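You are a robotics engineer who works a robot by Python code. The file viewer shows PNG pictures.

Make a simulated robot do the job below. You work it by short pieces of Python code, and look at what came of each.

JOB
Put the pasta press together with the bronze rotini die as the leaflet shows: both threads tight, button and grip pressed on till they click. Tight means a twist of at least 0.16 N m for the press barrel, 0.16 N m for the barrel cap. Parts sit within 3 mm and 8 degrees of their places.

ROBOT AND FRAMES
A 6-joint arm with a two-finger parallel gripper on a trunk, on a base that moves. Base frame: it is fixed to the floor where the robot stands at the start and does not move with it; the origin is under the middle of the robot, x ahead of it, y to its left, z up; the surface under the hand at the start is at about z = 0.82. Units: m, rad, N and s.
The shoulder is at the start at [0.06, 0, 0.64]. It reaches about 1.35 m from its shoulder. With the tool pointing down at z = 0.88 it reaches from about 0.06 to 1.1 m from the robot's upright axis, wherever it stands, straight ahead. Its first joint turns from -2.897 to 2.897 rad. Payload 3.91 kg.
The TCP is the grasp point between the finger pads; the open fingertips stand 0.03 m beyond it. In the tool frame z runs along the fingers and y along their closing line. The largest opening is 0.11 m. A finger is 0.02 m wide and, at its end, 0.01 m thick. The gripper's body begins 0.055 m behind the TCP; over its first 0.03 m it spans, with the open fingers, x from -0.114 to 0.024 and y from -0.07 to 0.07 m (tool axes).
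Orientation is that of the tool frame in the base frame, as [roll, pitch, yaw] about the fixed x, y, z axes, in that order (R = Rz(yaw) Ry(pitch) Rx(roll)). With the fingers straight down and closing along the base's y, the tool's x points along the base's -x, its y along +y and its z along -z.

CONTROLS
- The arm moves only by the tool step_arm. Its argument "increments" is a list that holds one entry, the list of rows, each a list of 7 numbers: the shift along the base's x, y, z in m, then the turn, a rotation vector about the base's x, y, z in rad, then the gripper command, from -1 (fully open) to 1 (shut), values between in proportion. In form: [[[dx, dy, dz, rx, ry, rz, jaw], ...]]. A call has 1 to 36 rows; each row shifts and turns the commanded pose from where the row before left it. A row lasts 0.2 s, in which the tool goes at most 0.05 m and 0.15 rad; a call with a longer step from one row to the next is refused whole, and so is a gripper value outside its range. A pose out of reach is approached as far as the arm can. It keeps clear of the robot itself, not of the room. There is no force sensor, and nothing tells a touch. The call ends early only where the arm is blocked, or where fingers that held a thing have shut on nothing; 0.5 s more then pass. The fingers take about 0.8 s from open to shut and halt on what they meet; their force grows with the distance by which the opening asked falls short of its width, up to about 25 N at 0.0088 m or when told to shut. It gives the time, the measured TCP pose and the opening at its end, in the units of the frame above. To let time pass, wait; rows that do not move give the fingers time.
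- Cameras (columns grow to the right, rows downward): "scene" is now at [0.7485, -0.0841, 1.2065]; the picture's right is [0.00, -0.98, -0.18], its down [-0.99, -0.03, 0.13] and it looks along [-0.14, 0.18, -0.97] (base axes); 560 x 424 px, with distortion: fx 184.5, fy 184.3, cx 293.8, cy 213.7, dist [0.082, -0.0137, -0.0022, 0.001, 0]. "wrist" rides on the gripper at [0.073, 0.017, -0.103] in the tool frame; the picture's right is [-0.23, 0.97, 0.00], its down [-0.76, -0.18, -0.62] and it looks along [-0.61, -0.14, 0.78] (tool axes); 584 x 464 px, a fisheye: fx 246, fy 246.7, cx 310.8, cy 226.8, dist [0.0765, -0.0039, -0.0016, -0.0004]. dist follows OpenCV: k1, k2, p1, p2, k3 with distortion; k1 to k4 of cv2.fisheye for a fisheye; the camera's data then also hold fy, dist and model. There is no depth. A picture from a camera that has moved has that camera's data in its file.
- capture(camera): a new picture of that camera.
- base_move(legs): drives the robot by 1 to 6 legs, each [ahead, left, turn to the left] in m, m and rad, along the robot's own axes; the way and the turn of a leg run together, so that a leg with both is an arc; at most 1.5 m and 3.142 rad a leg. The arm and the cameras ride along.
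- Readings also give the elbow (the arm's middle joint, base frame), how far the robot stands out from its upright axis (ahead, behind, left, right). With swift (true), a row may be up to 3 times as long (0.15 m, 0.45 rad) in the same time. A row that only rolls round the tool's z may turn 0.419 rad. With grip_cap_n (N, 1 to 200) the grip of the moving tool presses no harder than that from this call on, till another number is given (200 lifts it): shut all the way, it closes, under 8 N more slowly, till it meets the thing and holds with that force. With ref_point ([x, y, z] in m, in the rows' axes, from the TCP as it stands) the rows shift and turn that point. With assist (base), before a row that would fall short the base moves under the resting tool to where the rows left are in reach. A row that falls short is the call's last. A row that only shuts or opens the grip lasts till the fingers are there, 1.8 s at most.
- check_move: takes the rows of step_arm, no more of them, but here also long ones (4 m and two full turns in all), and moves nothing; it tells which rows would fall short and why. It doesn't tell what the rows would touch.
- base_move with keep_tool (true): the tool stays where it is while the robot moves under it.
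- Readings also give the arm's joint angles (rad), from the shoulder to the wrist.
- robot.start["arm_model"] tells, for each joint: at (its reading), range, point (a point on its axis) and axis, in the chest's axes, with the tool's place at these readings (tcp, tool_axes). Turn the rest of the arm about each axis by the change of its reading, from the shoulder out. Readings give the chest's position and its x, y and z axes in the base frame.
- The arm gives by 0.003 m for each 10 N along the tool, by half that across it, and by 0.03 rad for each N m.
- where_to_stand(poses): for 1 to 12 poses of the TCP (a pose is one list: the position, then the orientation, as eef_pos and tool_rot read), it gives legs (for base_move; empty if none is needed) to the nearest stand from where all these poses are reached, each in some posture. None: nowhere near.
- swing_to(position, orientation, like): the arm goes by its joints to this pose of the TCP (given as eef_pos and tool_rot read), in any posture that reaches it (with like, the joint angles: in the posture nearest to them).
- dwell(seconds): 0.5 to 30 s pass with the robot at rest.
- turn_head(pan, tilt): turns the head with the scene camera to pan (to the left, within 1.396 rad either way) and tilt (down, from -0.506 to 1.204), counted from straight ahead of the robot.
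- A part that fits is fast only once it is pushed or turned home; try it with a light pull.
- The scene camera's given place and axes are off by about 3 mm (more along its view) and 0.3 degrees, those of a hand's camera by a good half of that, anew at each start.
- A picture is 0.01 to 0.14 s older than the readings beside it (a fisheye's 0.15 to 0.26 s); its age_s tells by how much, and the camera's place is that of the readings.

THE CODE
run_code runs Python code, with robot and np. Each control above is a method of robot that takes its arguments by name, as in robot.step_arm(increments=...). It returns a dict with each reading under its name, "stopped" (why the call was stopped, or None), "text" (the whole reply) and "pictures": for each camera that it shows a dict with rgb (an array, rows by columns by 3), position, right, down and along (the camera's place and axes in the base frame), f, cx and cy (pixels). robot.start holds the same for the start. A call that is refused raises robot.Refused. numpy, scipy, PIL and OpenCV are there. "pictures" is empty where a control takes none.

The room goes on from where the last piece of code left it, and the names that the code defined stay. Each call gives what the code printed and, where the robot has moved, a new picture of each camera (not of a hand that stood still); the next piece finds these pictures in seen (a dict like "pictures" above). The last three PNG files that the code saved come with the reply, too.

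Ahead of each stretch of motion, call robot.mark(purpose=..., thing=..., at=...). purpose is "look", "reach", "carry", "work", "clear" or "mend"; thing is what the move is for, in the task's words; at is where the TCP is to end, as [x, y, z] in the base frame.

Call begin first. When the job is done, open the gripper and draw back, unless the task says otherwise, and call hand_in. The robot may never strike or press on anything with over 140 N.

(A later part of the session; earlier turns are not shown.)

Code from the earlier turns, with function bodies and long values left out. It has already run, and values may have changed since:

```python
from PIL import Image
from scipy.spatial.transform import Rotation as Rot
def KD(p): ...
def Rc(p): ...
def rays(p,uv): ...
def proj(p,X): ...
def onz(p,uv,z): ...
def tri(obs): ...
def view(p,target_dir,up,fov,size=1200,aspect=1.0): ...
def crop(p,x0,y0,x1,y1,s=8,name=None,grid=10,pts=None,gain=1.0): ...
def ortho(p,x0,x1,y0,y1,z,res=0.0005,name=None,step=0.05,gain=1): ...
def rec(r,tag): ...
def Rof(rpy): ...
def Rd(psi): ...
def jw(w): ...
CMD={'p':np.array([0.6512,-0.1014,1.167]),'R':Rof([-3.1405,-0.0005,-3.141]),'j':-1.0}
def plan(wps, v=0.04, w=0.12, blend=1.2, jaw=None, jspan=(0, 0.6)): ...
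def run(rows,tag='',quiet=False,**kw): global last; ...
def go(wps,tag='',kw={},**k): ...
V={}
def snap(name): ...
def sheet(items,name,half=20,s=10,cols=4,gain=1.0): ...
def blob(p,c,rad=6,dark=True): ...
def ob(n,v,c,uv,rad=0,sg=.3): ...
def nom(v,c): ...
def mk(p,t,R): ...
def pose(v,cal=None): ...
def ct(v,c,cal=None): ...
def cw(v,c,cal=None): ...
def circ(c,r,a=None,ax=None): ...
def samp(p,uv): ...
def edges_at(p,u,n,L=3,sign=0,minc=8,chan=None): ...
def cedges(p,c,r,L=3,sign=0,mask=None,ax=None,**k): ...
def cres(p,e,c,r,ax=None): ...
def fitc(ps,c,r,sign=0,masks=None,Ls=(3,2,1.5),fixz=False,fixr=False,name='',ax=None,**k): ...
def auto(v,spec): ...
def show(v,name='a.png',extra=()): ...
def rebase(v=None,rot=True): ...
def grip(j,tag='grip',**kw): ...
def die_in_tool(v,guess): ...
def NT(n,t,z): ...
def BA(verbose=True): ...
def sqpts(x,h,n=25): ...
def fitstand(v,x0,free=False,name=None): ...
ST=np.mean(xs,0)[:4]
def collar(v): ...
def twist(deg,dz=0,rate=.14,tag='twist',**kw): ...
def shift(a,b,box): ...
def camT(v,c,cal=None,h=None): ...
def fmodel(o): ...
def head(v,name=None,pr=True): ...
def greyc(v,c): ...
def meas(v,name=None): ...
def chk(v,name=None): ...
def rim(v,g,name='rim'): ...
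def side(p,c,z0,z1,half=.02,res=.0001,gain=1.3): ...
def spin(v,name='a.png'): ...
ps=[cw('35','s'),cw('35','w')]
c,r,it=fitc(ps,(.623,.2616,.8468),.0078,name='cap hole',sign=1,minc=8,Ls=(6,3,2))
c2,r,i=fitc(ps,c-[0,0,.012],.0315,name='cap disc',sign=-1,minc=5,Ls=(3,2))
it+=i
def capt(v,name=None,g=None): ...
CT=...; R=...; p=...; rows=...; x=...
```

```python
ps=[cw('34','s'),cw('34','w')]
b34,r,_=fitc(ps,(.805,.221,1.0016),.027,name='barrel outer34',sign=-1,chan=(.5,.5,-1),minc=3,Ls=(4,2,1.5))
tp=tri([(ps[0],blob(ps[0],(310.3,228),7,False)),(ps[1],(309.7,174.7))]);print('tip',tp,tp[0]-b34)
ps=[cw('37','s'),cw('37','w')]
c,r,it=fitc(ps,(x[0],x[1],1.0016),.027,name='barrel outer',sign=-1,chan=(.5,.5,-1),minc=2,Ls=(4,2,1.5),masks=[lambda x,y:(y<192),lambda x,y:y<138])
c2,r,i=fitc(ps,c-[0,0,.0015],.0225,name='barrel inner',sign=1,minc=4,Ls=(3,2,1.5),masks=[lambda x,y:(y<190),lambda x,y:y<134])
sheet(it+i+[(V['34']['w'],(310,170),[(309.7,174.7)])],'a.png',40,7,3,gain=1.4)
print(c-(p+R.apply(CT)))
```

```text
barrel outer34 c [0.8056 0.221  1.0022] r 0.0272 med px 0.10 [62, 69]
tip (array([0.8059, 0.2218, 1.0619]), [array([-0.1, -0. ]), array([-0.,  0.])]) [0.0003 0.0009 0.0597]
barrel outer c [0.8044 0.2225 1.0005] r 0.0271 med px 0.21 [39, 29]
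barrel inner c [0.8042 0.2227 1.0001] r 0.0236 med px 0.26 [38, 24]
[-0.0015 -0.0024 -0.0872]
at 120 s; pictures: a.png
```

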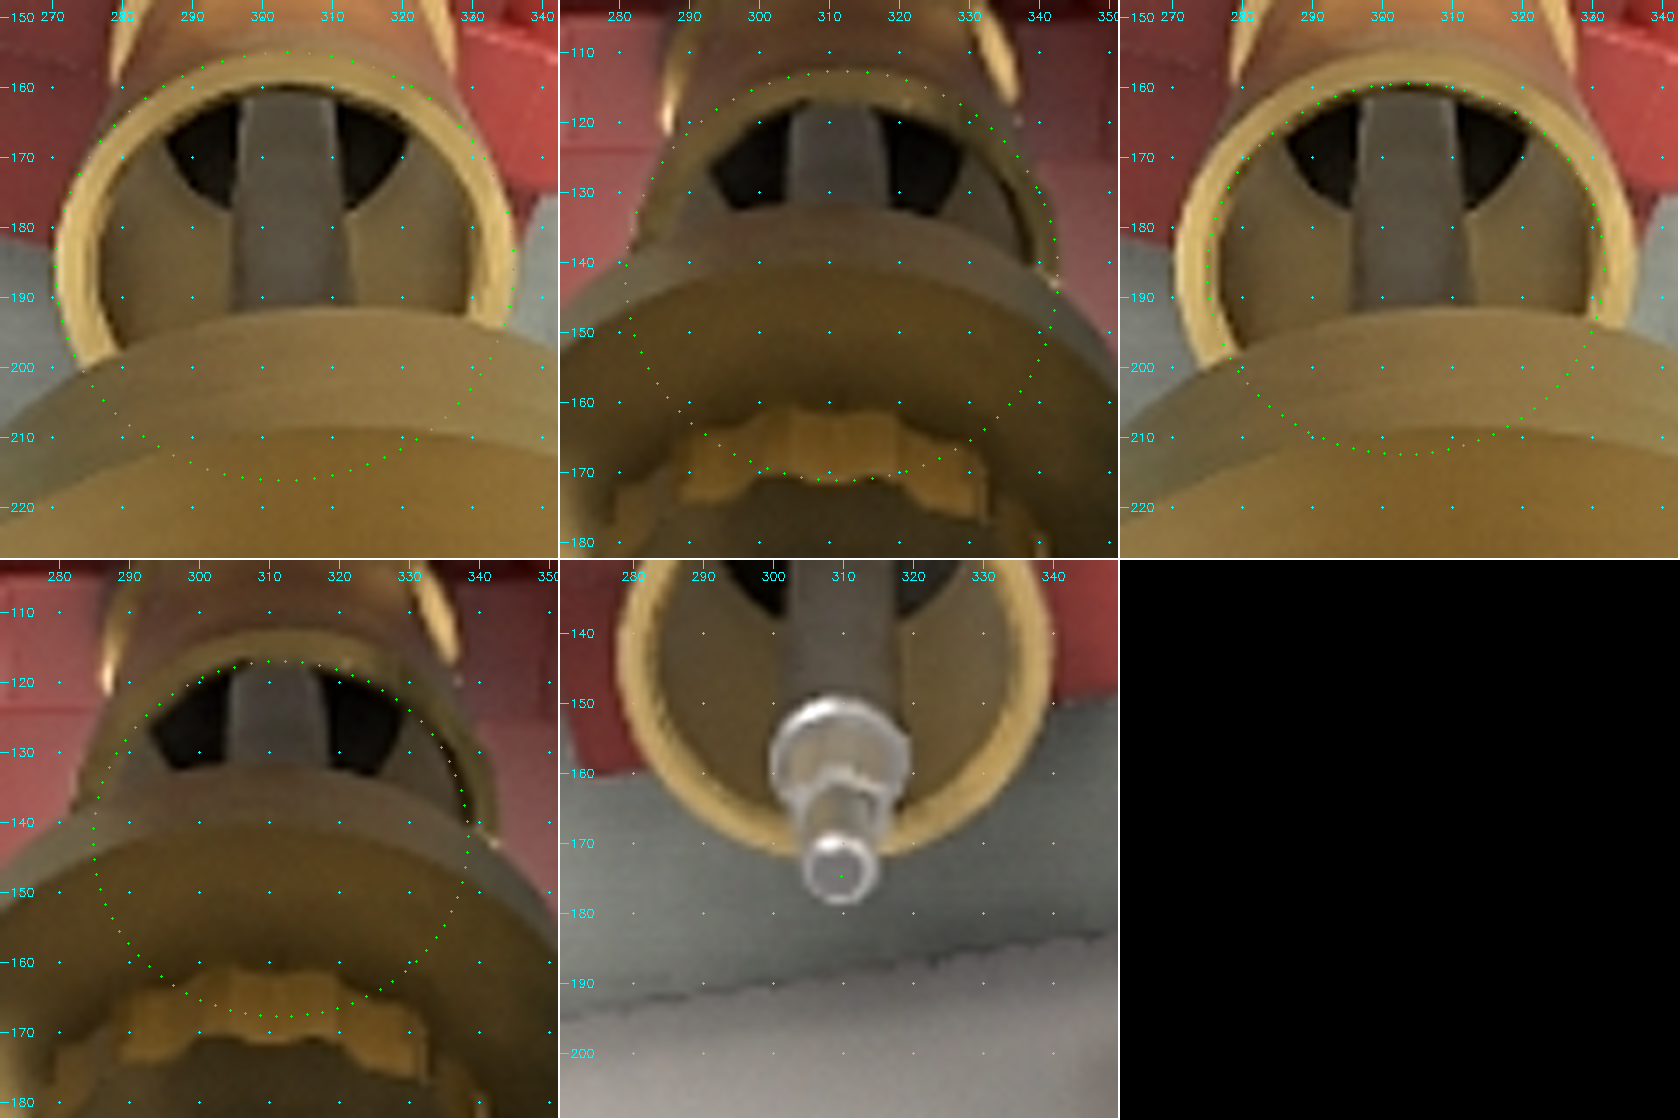

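```python
rebase('37')
go([((.8047,.2231,1.092),Rd(360),.008),((.8047,.2231,1.0595),Rd(360),.008)],'cap on tip',blend=.6)
snap('38');head('38');CT=capt('38');x=fitstand('38',ST);p,R=pose('38');print(p+R.apply(CT))
sheet([(ct('38',c),proj(ct('38',c),(0,0,.003))[0],proj(ct('38',c),np.r_[circ((0,0,-.001),.003)[::3],circ(CT-[0,0,.012],.0079)[::2]])) for c in 'sw'],'a.png',35,12,2,gain=1.4)
```

```text
cap on tip t 122.1 pos [0.8065, 0.2221, 1.0594] rot [-3.138, 0.006, 0.002] open 0.0621 err mm [ 1.8 -1.  -0.1] mrad [3.6 6.  2. ] stopped None
head 38 [ 6.4  -2.86  0.15] 81 / 116
cap disc (tool) c [-0.0002  0.0001  0.0186] r 0.0310 med px 0.30 [54, 65]
stand 38 [0.804  0.2228 0.8351] yaw -15.23 [0.0738 0.0741] med 0.32 [array([ 6, 25, 11, 25]), array([25,  0, 25, 23])]
[0.8062 0.222  1.0408]
at 122 s; pictures: scene, wrist, a.png
```

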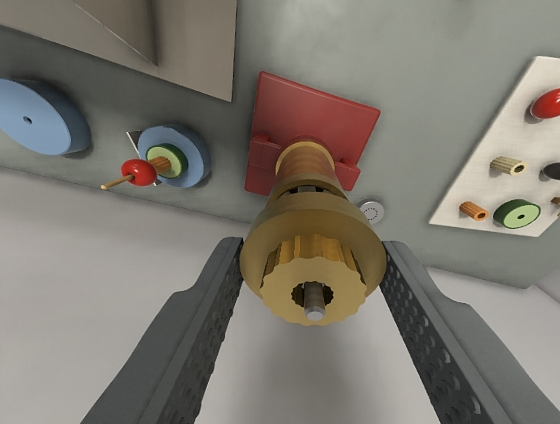

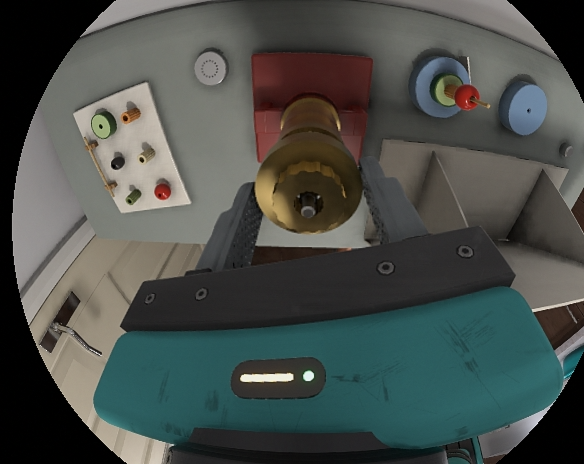

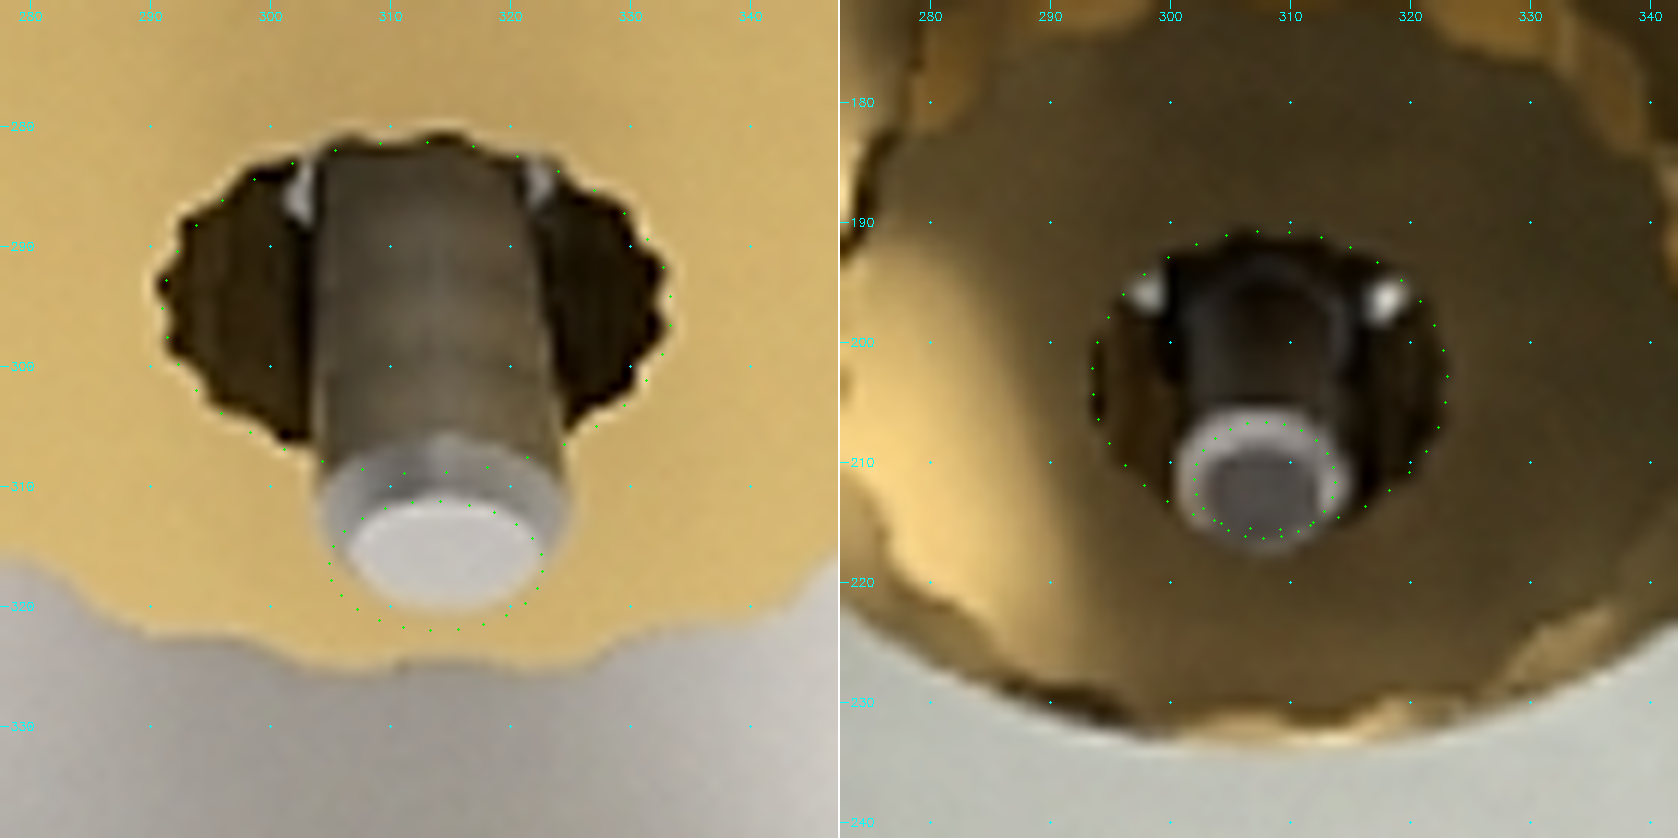

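```python
print(tri([(ct('38','s'),(314.6,315.5)),(ct('38','w'),(307.6,212.5))]))
rebase('38',rot=False);p=CMD['p'].copy();Rn=Rot.from_rotvec([-.002,-.003,0])*CMD['R']
go([(p+[-.0008,0,-.003],Rn,.002),(p+[-.0009,-.0002,-.02],Rn,.007)],'cap slide',blend=.5)
if last['dp'][2]<.003:
    go([(p+[-.0009,-.0003,-.032],Rn,.004)],'cap seat',blend=.5)
def cchk(v,name=None):
    snap(v);head(v,pr=False);c=capt(v,name);x=fitstand(v,ST);p,R=pose(v);print('cap-stand',(p+R.apply(c)-x[:3])*1e3,'q6',last['joint angles'][-1]);return x
x=cchk('39','a.png')
```

```text
(array([-0.0006, -0.0003, -0.0009]), [array([0., 0.]), array([ 0., -0.])])
cap slide t 123.5 pos [0.8045, 0.2226, 1.0382] rot [-3.139, -0.003, 0.002] open 0.0621 err mm [-1.1  0.7 -1.2] mrad [4.6 0.  2. ] stopped None
cap seat t 124.7 pos [0.8042, 0.2211, 1.0324] rot [-3.14, -0.006, 0.002] open 0.0622 err mm [-1.4 -0.7  5. ] mrad [ 3.6 -3.   2. ] stopped None
cap disc (tool) c [0.0002 0.0002 0.0187] r 0.0310 med px 0.31 [60, 60]
stand 39 [0.8033 0.222  0.8361] yaw -15.16 [0.0738 0.0741] med 0.34 [array([ 7, 25, 11, 25]), array([25,  0, 25, 20])]
cap-stand [  1.1809  -1.0265 177.5852] q6 -2.854
at 125 s; pictures: scene, wrist, a.png
```

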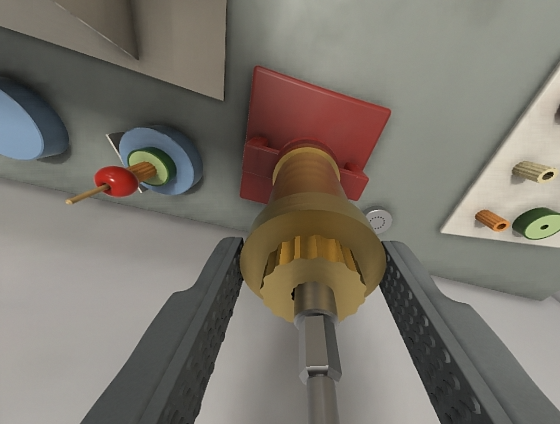

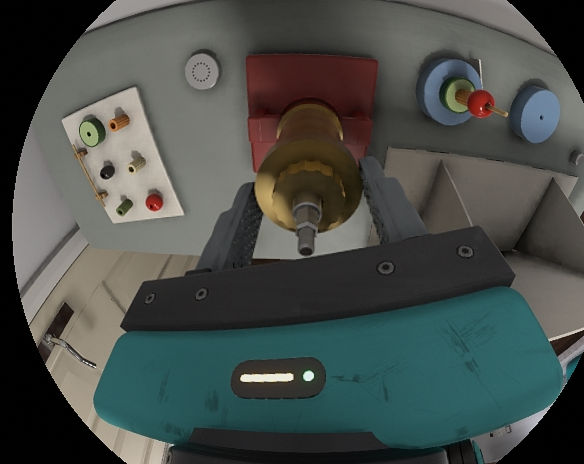

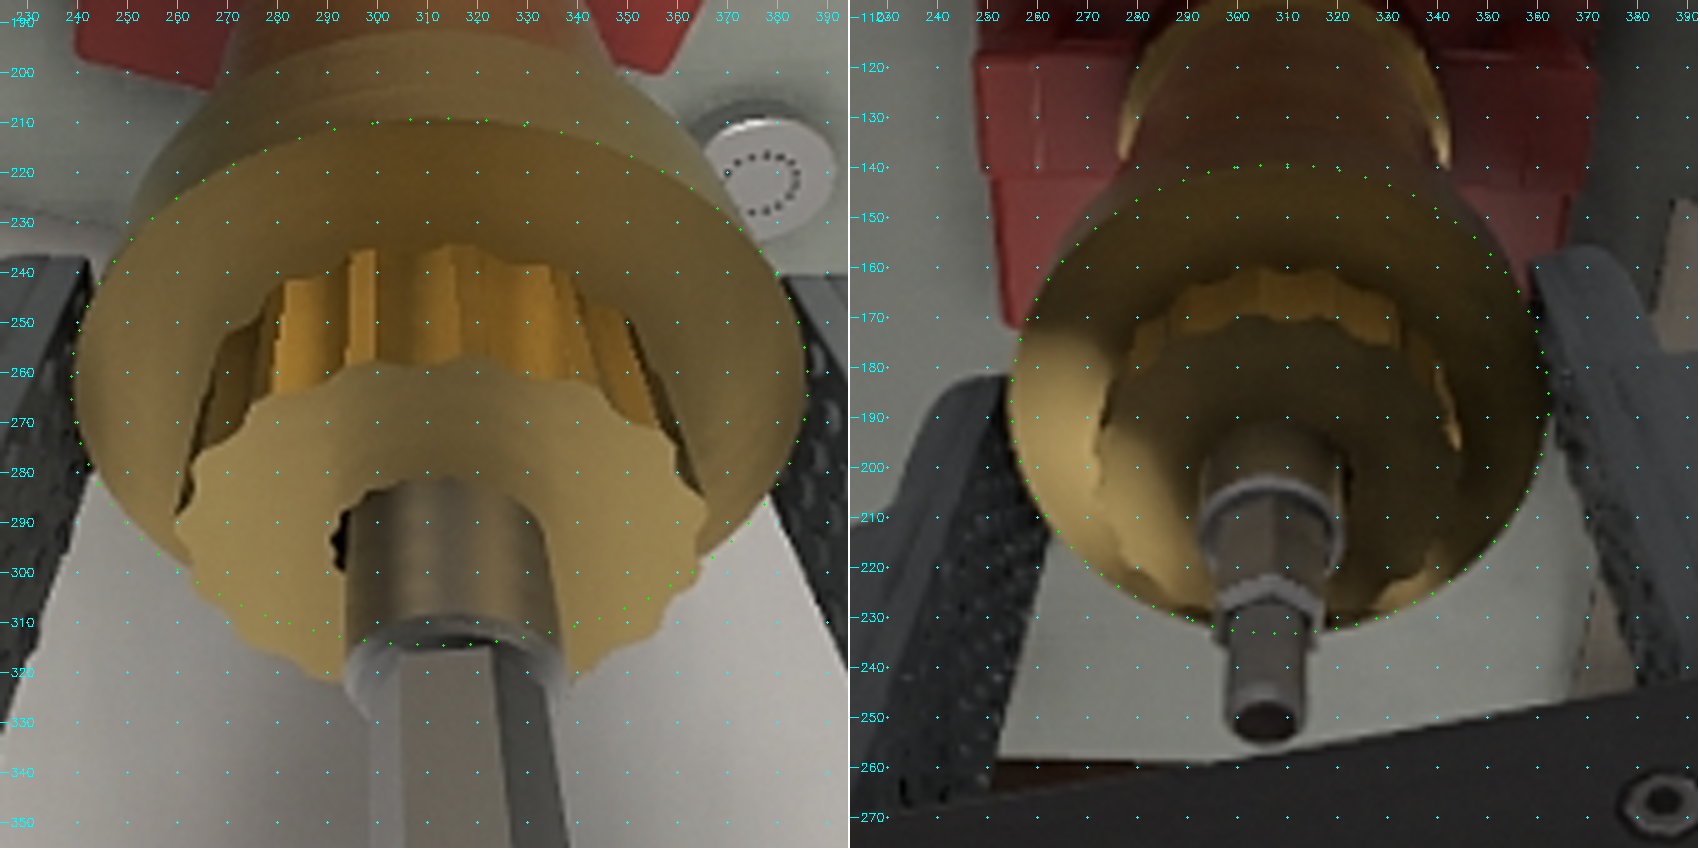

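```python
def stroke(deg,dz,rate=.24,tag='stroke',**kw):
    a=np.radians(deg);sg=np.sign(a);j=CMD['j']
    pre=[.07,.14];post=[.14,.07];rest=abs(a)-.42;n=int(np.ceil(rest/rate))
    rows=[[0,0,dz/2,0,0,sg*q,j] for q in pre]+[[0,0,0,0,0,sg*rest/n,j]]*n+[[0,0,0,0,0,sg*q,j] for q in post]
    return run([[float(x) for x in r] for r in rows],tag,**kw)
robot.mark(purpose='work',thing='barrel cap',at=[0.8045,0.2215,1.026])
stroke(-280,.002,grip_cap_n=12)
x=cchk('40','a.png')
```

```text
stroke t 129.9 pos [0.8053, 0.2215, 1.0302] rot [3.141, 0.002, 1.398] open 0.062 err mm [-0.3 -0.3  0.8] mrad [-4.7  2.3  1.7] stopped None
cap disc (tool) c [-0.      0.      0.0187] r 0.0310 med px 0.19 [54, 59]
stand 40 [0.8045 0.2219 0.8365] yaw -15.50 [0.0738 0.0741] med 0.26 [array([25, 21,  4, 25]), array([22, 21, 25,  0])]
cap-stand [  0.7848  -0.4395 175.0153] q6 2.032
at 130 s; pictures: scene, wrist, a.png
```

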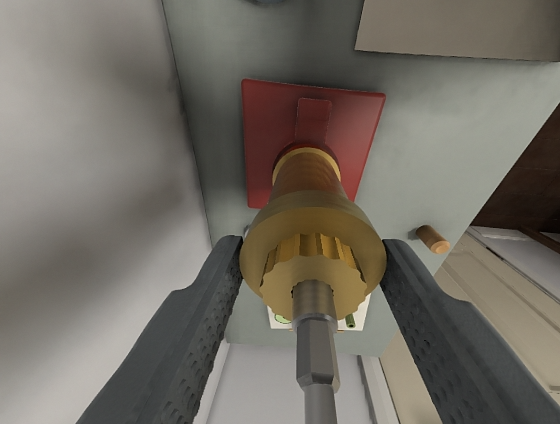

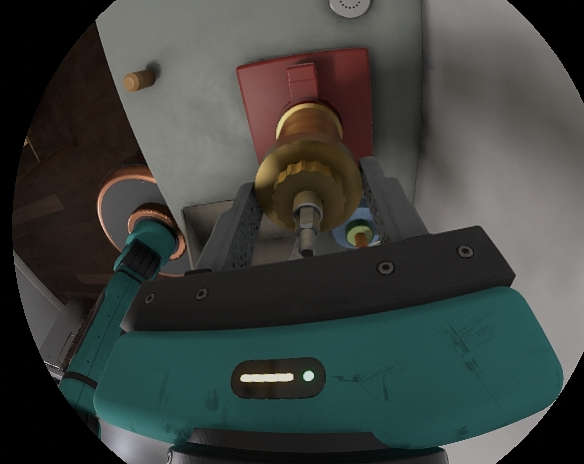

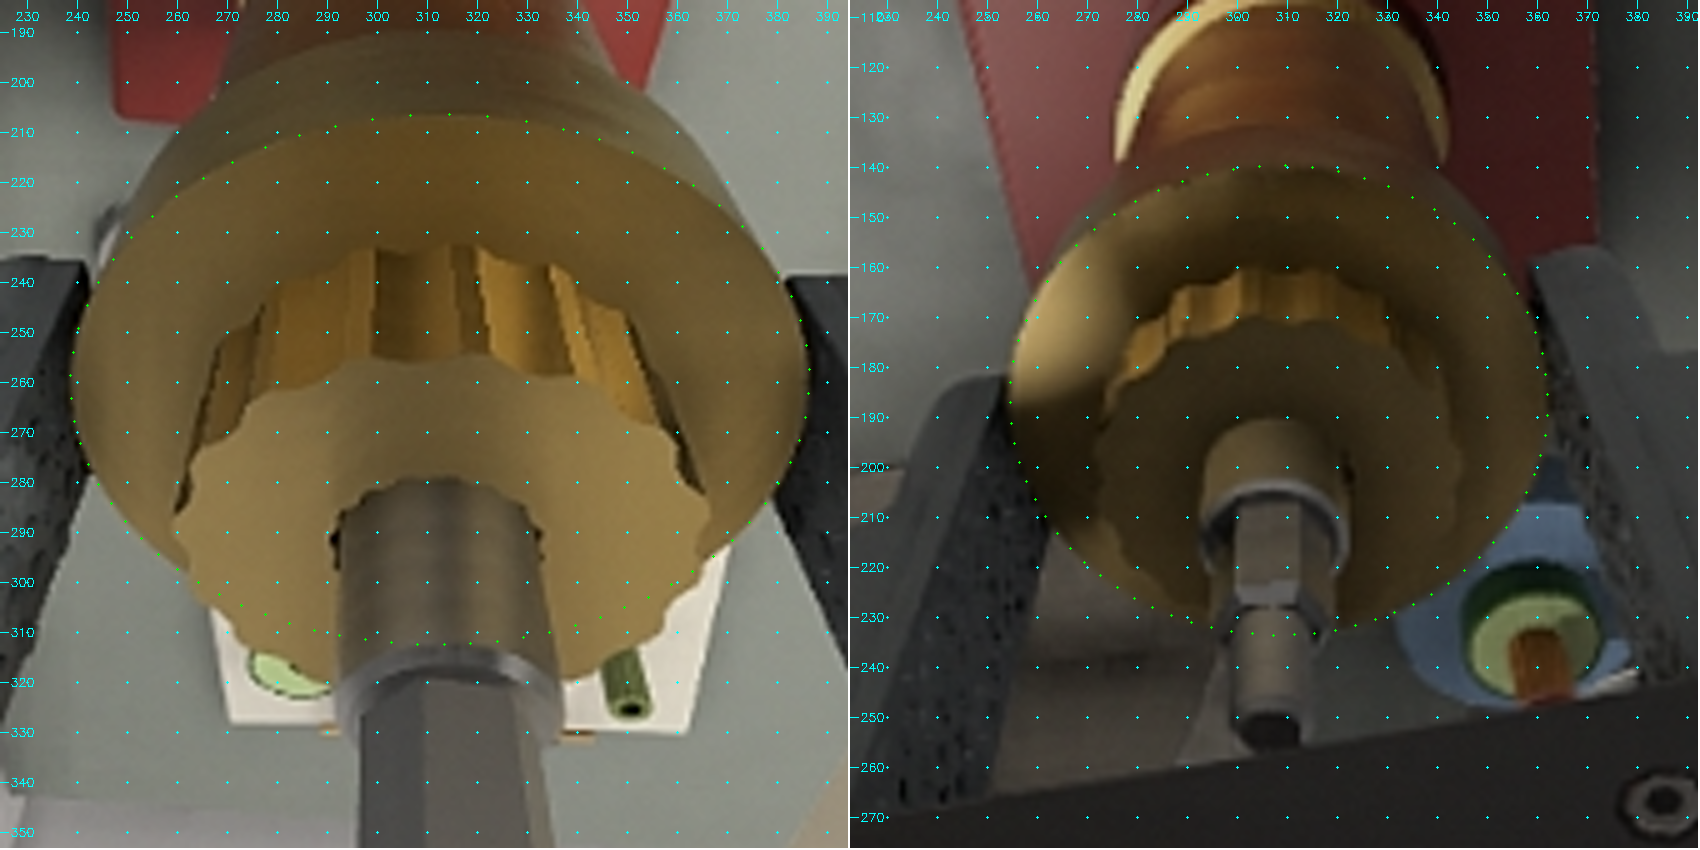

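```python
def regrip(deg):
    grip(jw(.074),'open',quiet=True);twist(deg,0,rate=.38,tag='wind back',quiet=True);grip(1,grip_cap_n=12)
regrip(278)
snap('41a')
stroke(-278,-.002)
x=cchk('41')
sheet([(V[v]['s'],(313,275)) for v in ('41a','41')],'a.png',80,5,2,gain=1.3)
```

```text
grip t 135.1 pos [0.8043, 0.2206, 1.0281] rot [3.141, 0.0, -0.035] open 0.0621 err mm [-1.3 -1.2 -1.3] mrad [ 1.5  2.9 -0.1] stopped None
stroke t 140.3 pos [0.8047, 0.2201, 1.0279] rot [-3.141, 0.003, 1.396] open 0.0621 err mm [-0.9 -1.7  0.5] mrad [-5.5  3.6 -0.3] stopped None
cap disc (tool) c [0.0005 0.0001 0.0181] r 0.0310 med px 0.19 [50, 62]
stand 41 [0.8041 0.2208 0.8365] yaw -15.48 [0.0738 0.0741] med 0.27 [array([25, 21,  4, 25]), array([23, 20, 25,  0])]
cap-stand [  0.7341  -0.231  173.2547] q6 2.035
at 140 s; pictures: scene, wrist, a.png
```

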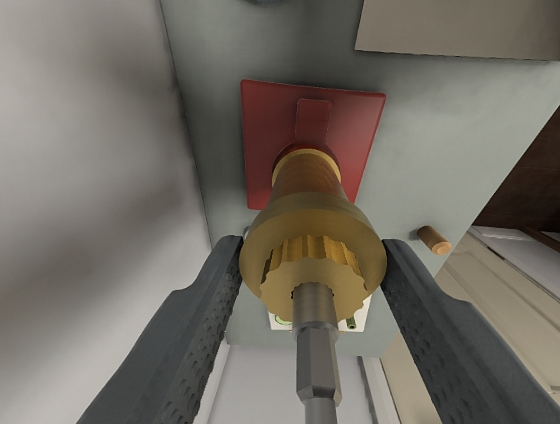

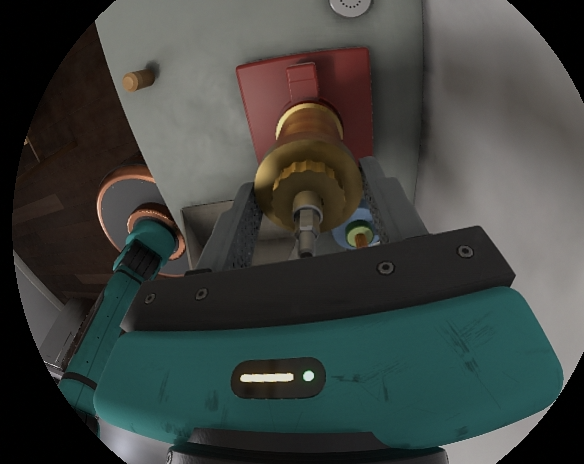

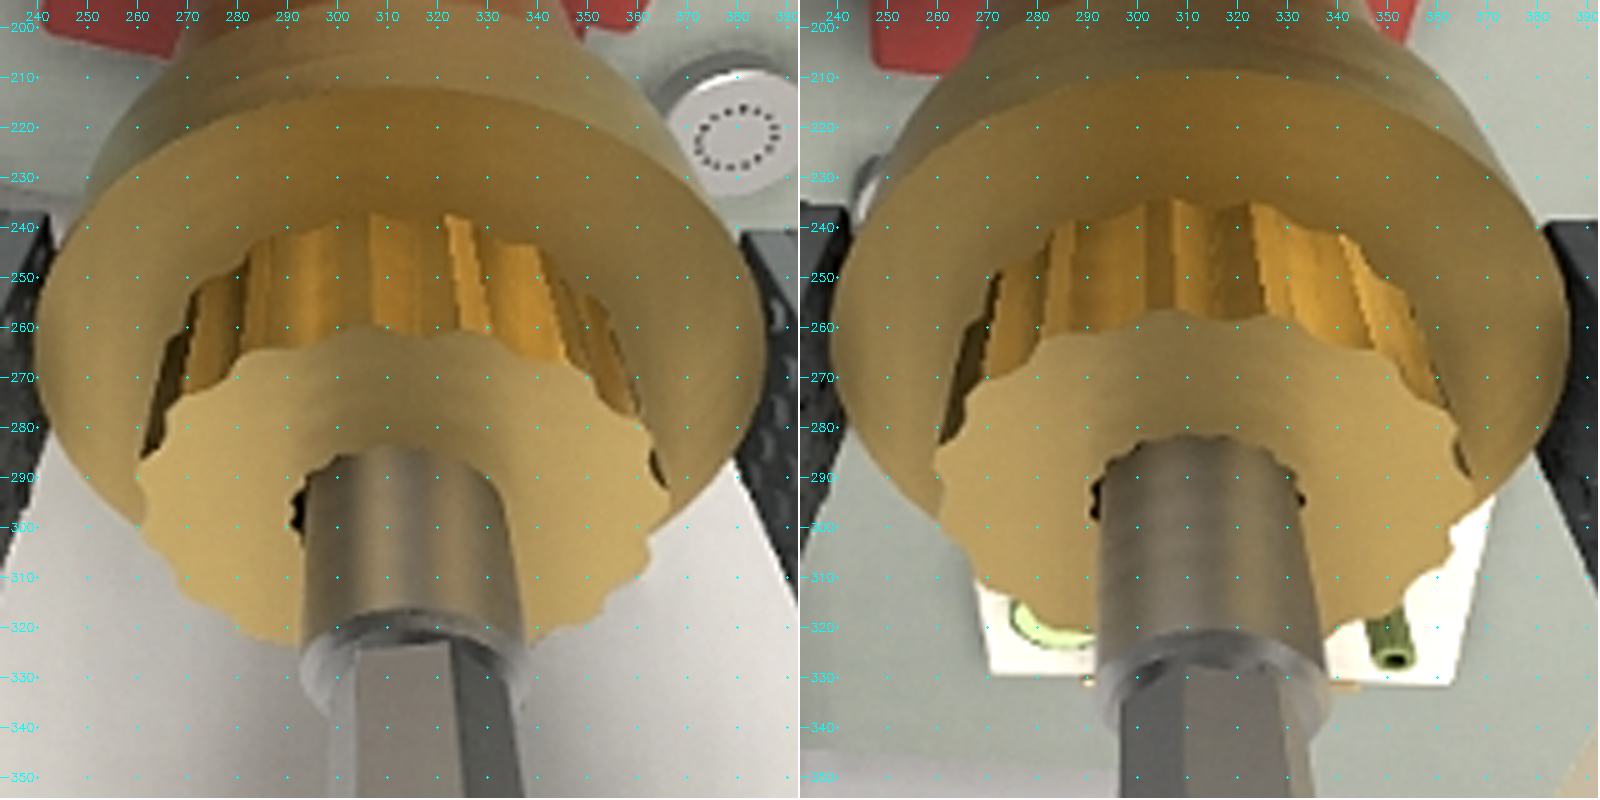

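```python
regrip(278)
snap('42a')
stroke(-278,-.0016)
x=cchk('42')
sheet([(V[v]['s'],(313,275)) for v in ('42a','42')],'a.png',80,5,2,gain=1.3)
```

```text
grip t 145.6 pos [0.8043, 0.2205, 1.0282] rot [-3.141, 0.002, -0.036] open 0.0622 err mm [-1.3 -1.3  0.8] mrad [ 2.8  4.9 -1.1] stopped None
stroke t 150.8 pos [0.8054, 0.2209, 1.0265] rot [-3.141, 0.0, 1.392] open 0.0622 err mm [-0.2 -0.9  0.7] mrad [-2.5  3.1 -4.3] stopped None
cap disc (tool) c [0.0003 0.0001 0.0183] r 0.0310 med px 0.17 [51, 61]
stand 42 [0.8045 0.2217 0.8363] yaw -15.59 [0.0738 0.0741] med 0.26 [array([25, 21,  3, 25]), array([23, 20, 25,  0])]
cap-stand [  1.0437  -0.5489 171.9404] q6 2.039
at 151 s; pictures: scene, wrist, a.png
```

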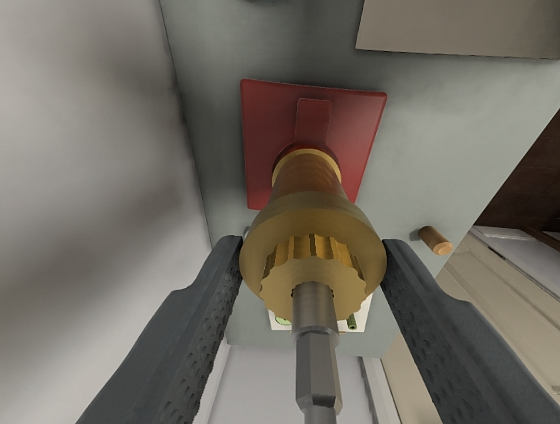

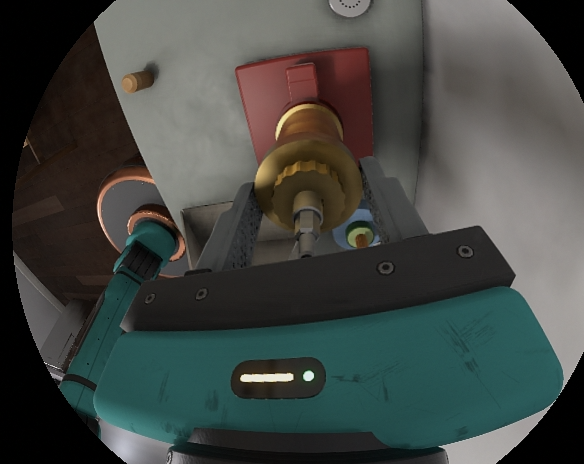

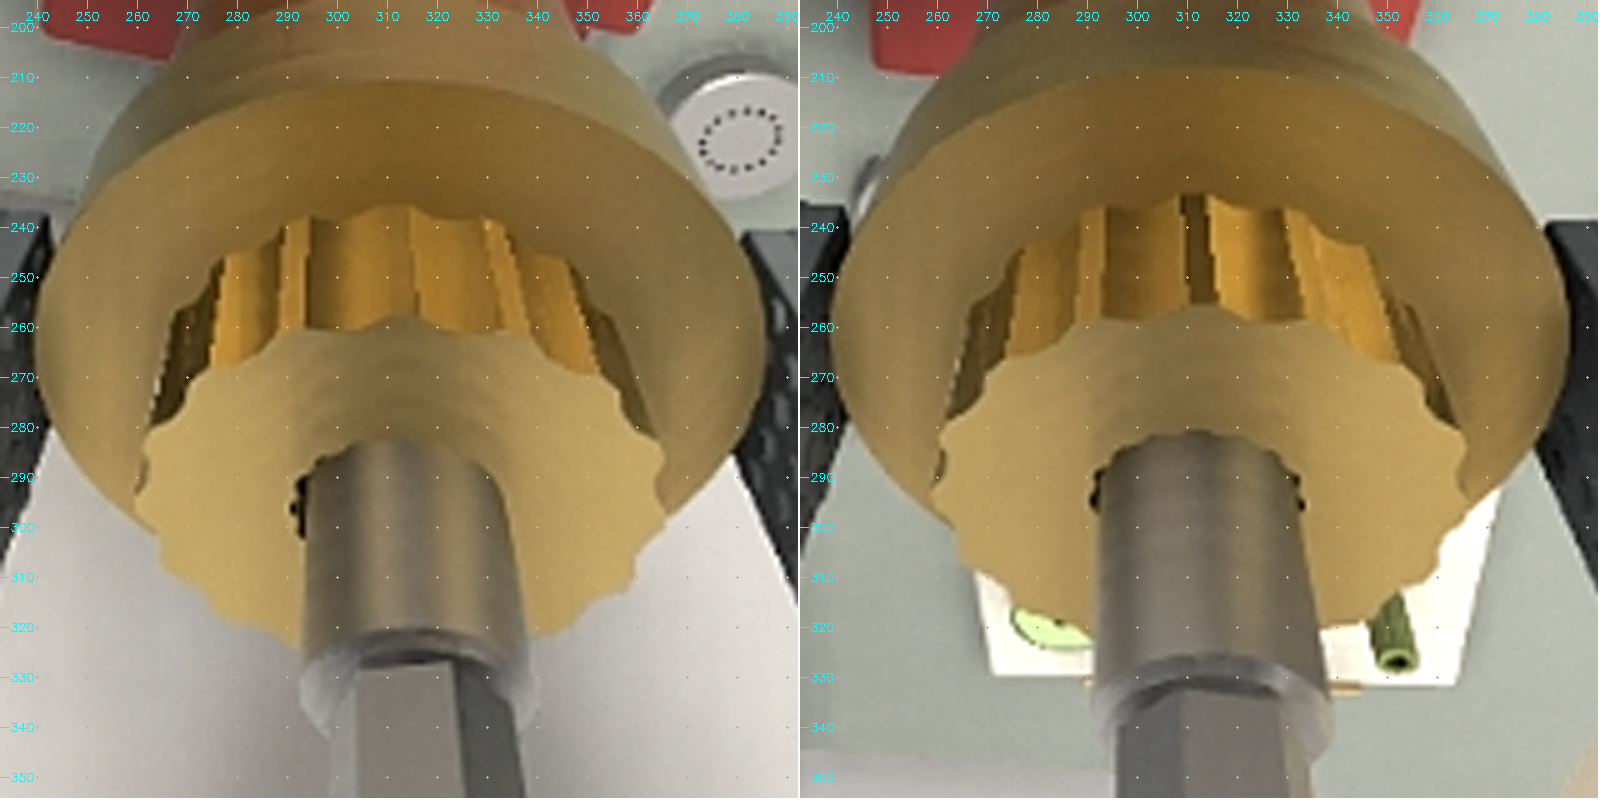

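```python
regrip(278)
snap('43a')
twist(-138,-.0012)
x=cchk('43')
sheet([(V[v]['s'],(313,275)) for v in ('43a','43')],'a.png',80,5,2,gain=1.3)
```

```text
grip t 156.3 pos [0.8035, 0.2222, 1.0256] rot [3.141, 0.002, -0.038] open 0.0623 err mm [-2.1  0.4 -0.2] mrad [ 1.6  4.9 -3.1] stopped None
twist t 160.6 pos [0.8062, 0.2218, 1.0258] rot [3.14, 0.003, -2.443] open 0.0623 err mm [0.6 0.  1.2] mrad [ 3.5 -4.9  0.5] stopped None
cap disc (tool) c [0.0009 0.0001 0.0183] r 0.0310 med px 0.17 [52, 64]
stand 43 [0.8048 0.222  0.8356] yaw -15.36 [0.0738 0.0741] med 0.18 [array([25,  4, 25,  8]), array([10, 25, 11, 25])]
cap-stand [  0.6711  -0.7126 171.958 ] q6 -0.408
at 161 s; pictures: scene, wrist, a.png
```

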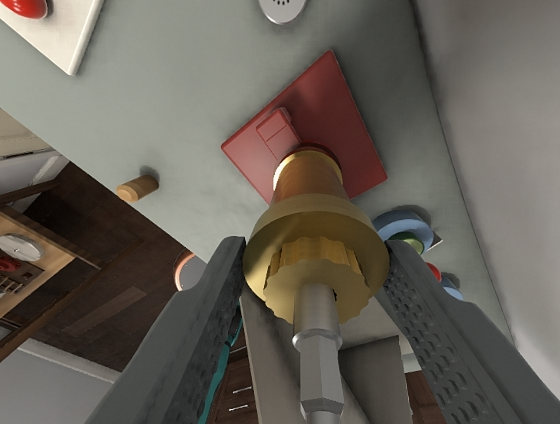

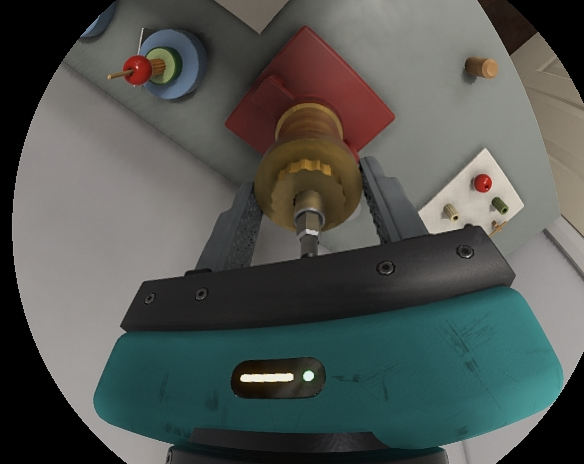

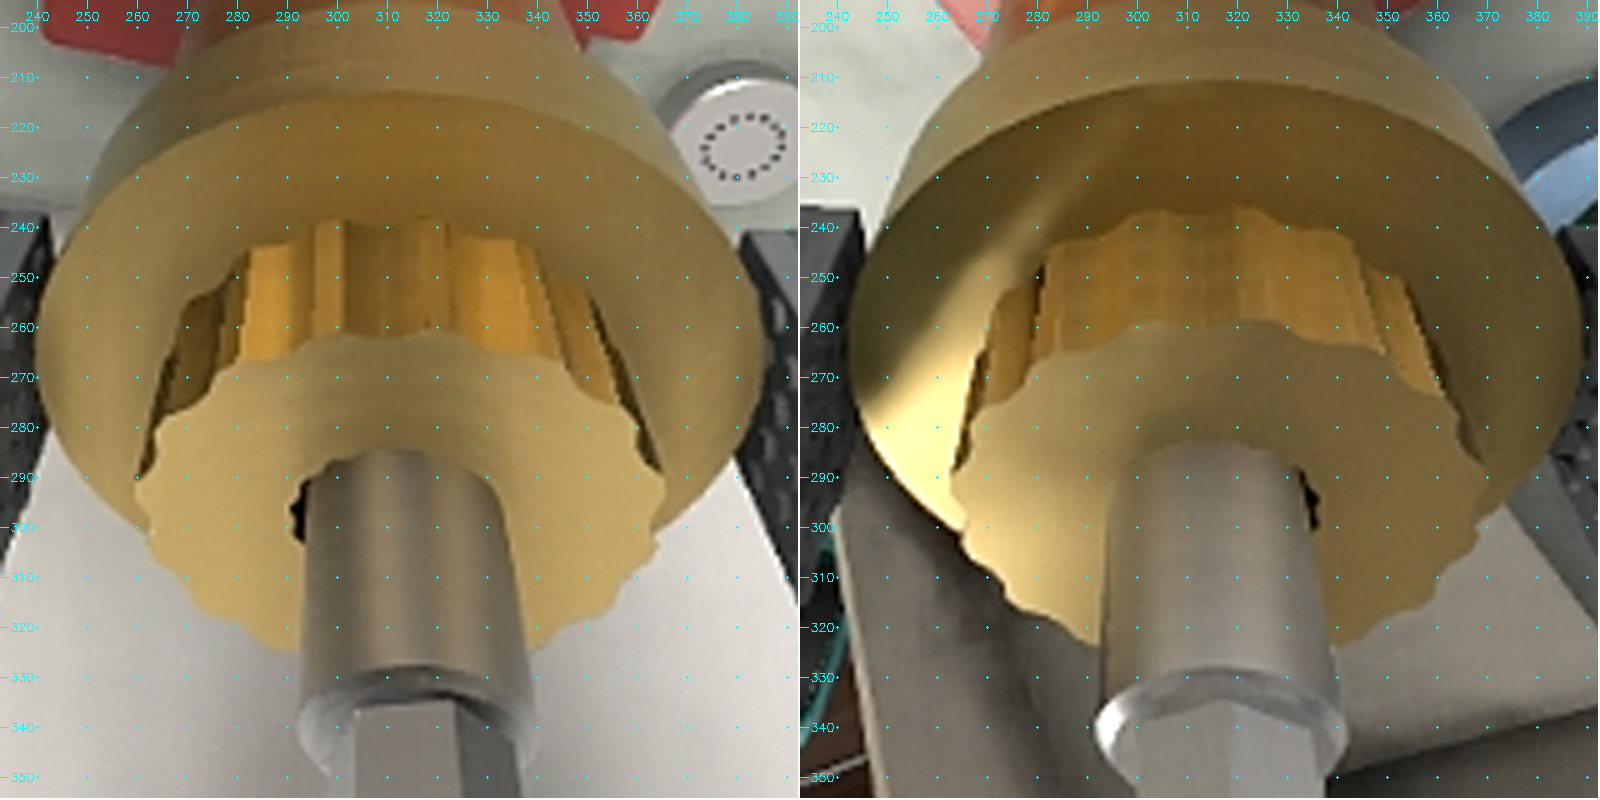

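```python
twist(-143,-.0008)
x=cchk('44')
sheet([(V[v]['s'],(313,275)) for v in ('43a','44')],'a.png',80,5,2,gain=1.3)
```

```text
twist t 165.0 pos [0.8049, 0.2219, 1.0257] rot [-3.141, 0.001, 1.349] open 0.0624 err mm [-0.7  0.1  1.9] mrad [-3.3  3.4  5.1] stopped None
cap disc (tool) c [0.0001 0.     0.0177] r 0.0309 med px 0.21 [50, 64]
stand 44 [0.8033 0.2225 0.8372] yaw -15.26 [0.0738 0.0741] med 0.28 [array([25, 22,  2, 25]), array([23, 18, 25,  0])]
cap-stand [  1.6875  -0.5328 170.7425] q6 2.082
at 165 s; pictures: scene, wrist, a.png
```

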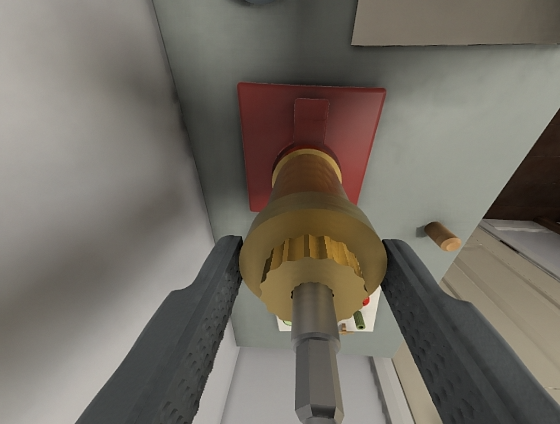

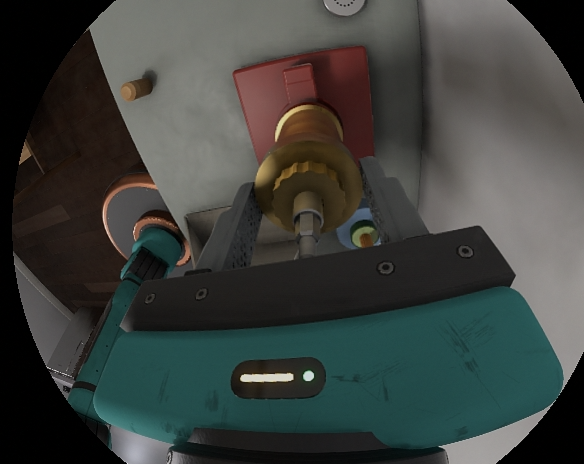

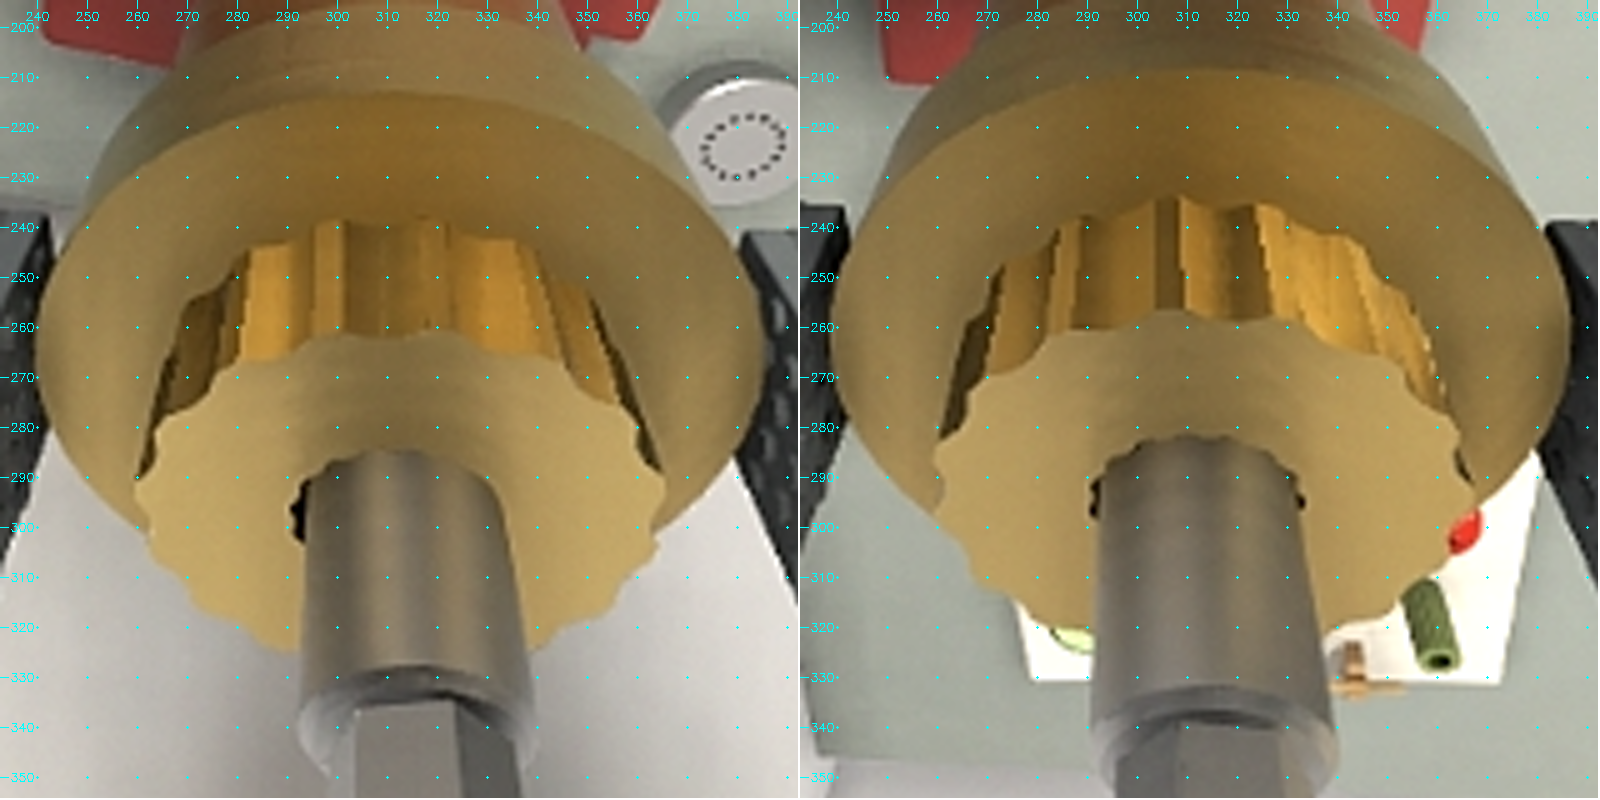

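```python
run([[0,0,0,0,0,-.035,1]]*3,'snug',grip_cap_n=15)
x=cchk('45')
grip(jw(.074),'open')
x=cchk('46')
sheet([(V[v]['s'],(313,275)) for v in ('44','45','46')],'a.png',80,4,3,gain=1.3)
```

```text
snug t 166.1 pos [0.8048, 0.222, 1.0254] rot [-3.141, 0.001, 1.241] open 0.0624 err mm [-0.8  0.2  1.6] mrad [-2.9  3.8  2.1] stopped None
cap disc (tool) c [0.0004 0.0001 0.0177] r 0.0310 med px 0.22 [49, 66]
stand 45 [0.8035 0.2227 0.8368] yaw -15.31 [0.0738 0.0741] med 0.30 [array([25, 24,  0, 25]), array([25, 14, 25,  1])]
cap-stand [  1.4656  -0.269  170.8969] q6 2.19
open t 166.8 pos [0.8029, 0.2224, 1.0244] rot [3.14, 0.003, 1.236] open 0.0745 err mm [-2.7  0.6  0.6] mrad [-5.5  2.3 -2.9] stopped None
cap disc (tool) c [0.0007 0.0008 0.0181] r 0.0311 med px 0.21 [50, 67]
stand 46 [0.8028 0.2228 0.8354] yaw -15.21 [0.0738 0.0741] med 0.23 [array([25, 25,  0, 25]), array([25, 15, 25,  3])]
cap-stand [  1.1139  -0.0919 170.9025] q6 2.196
at 167 s; pictures: scene, wrist, a.png
```

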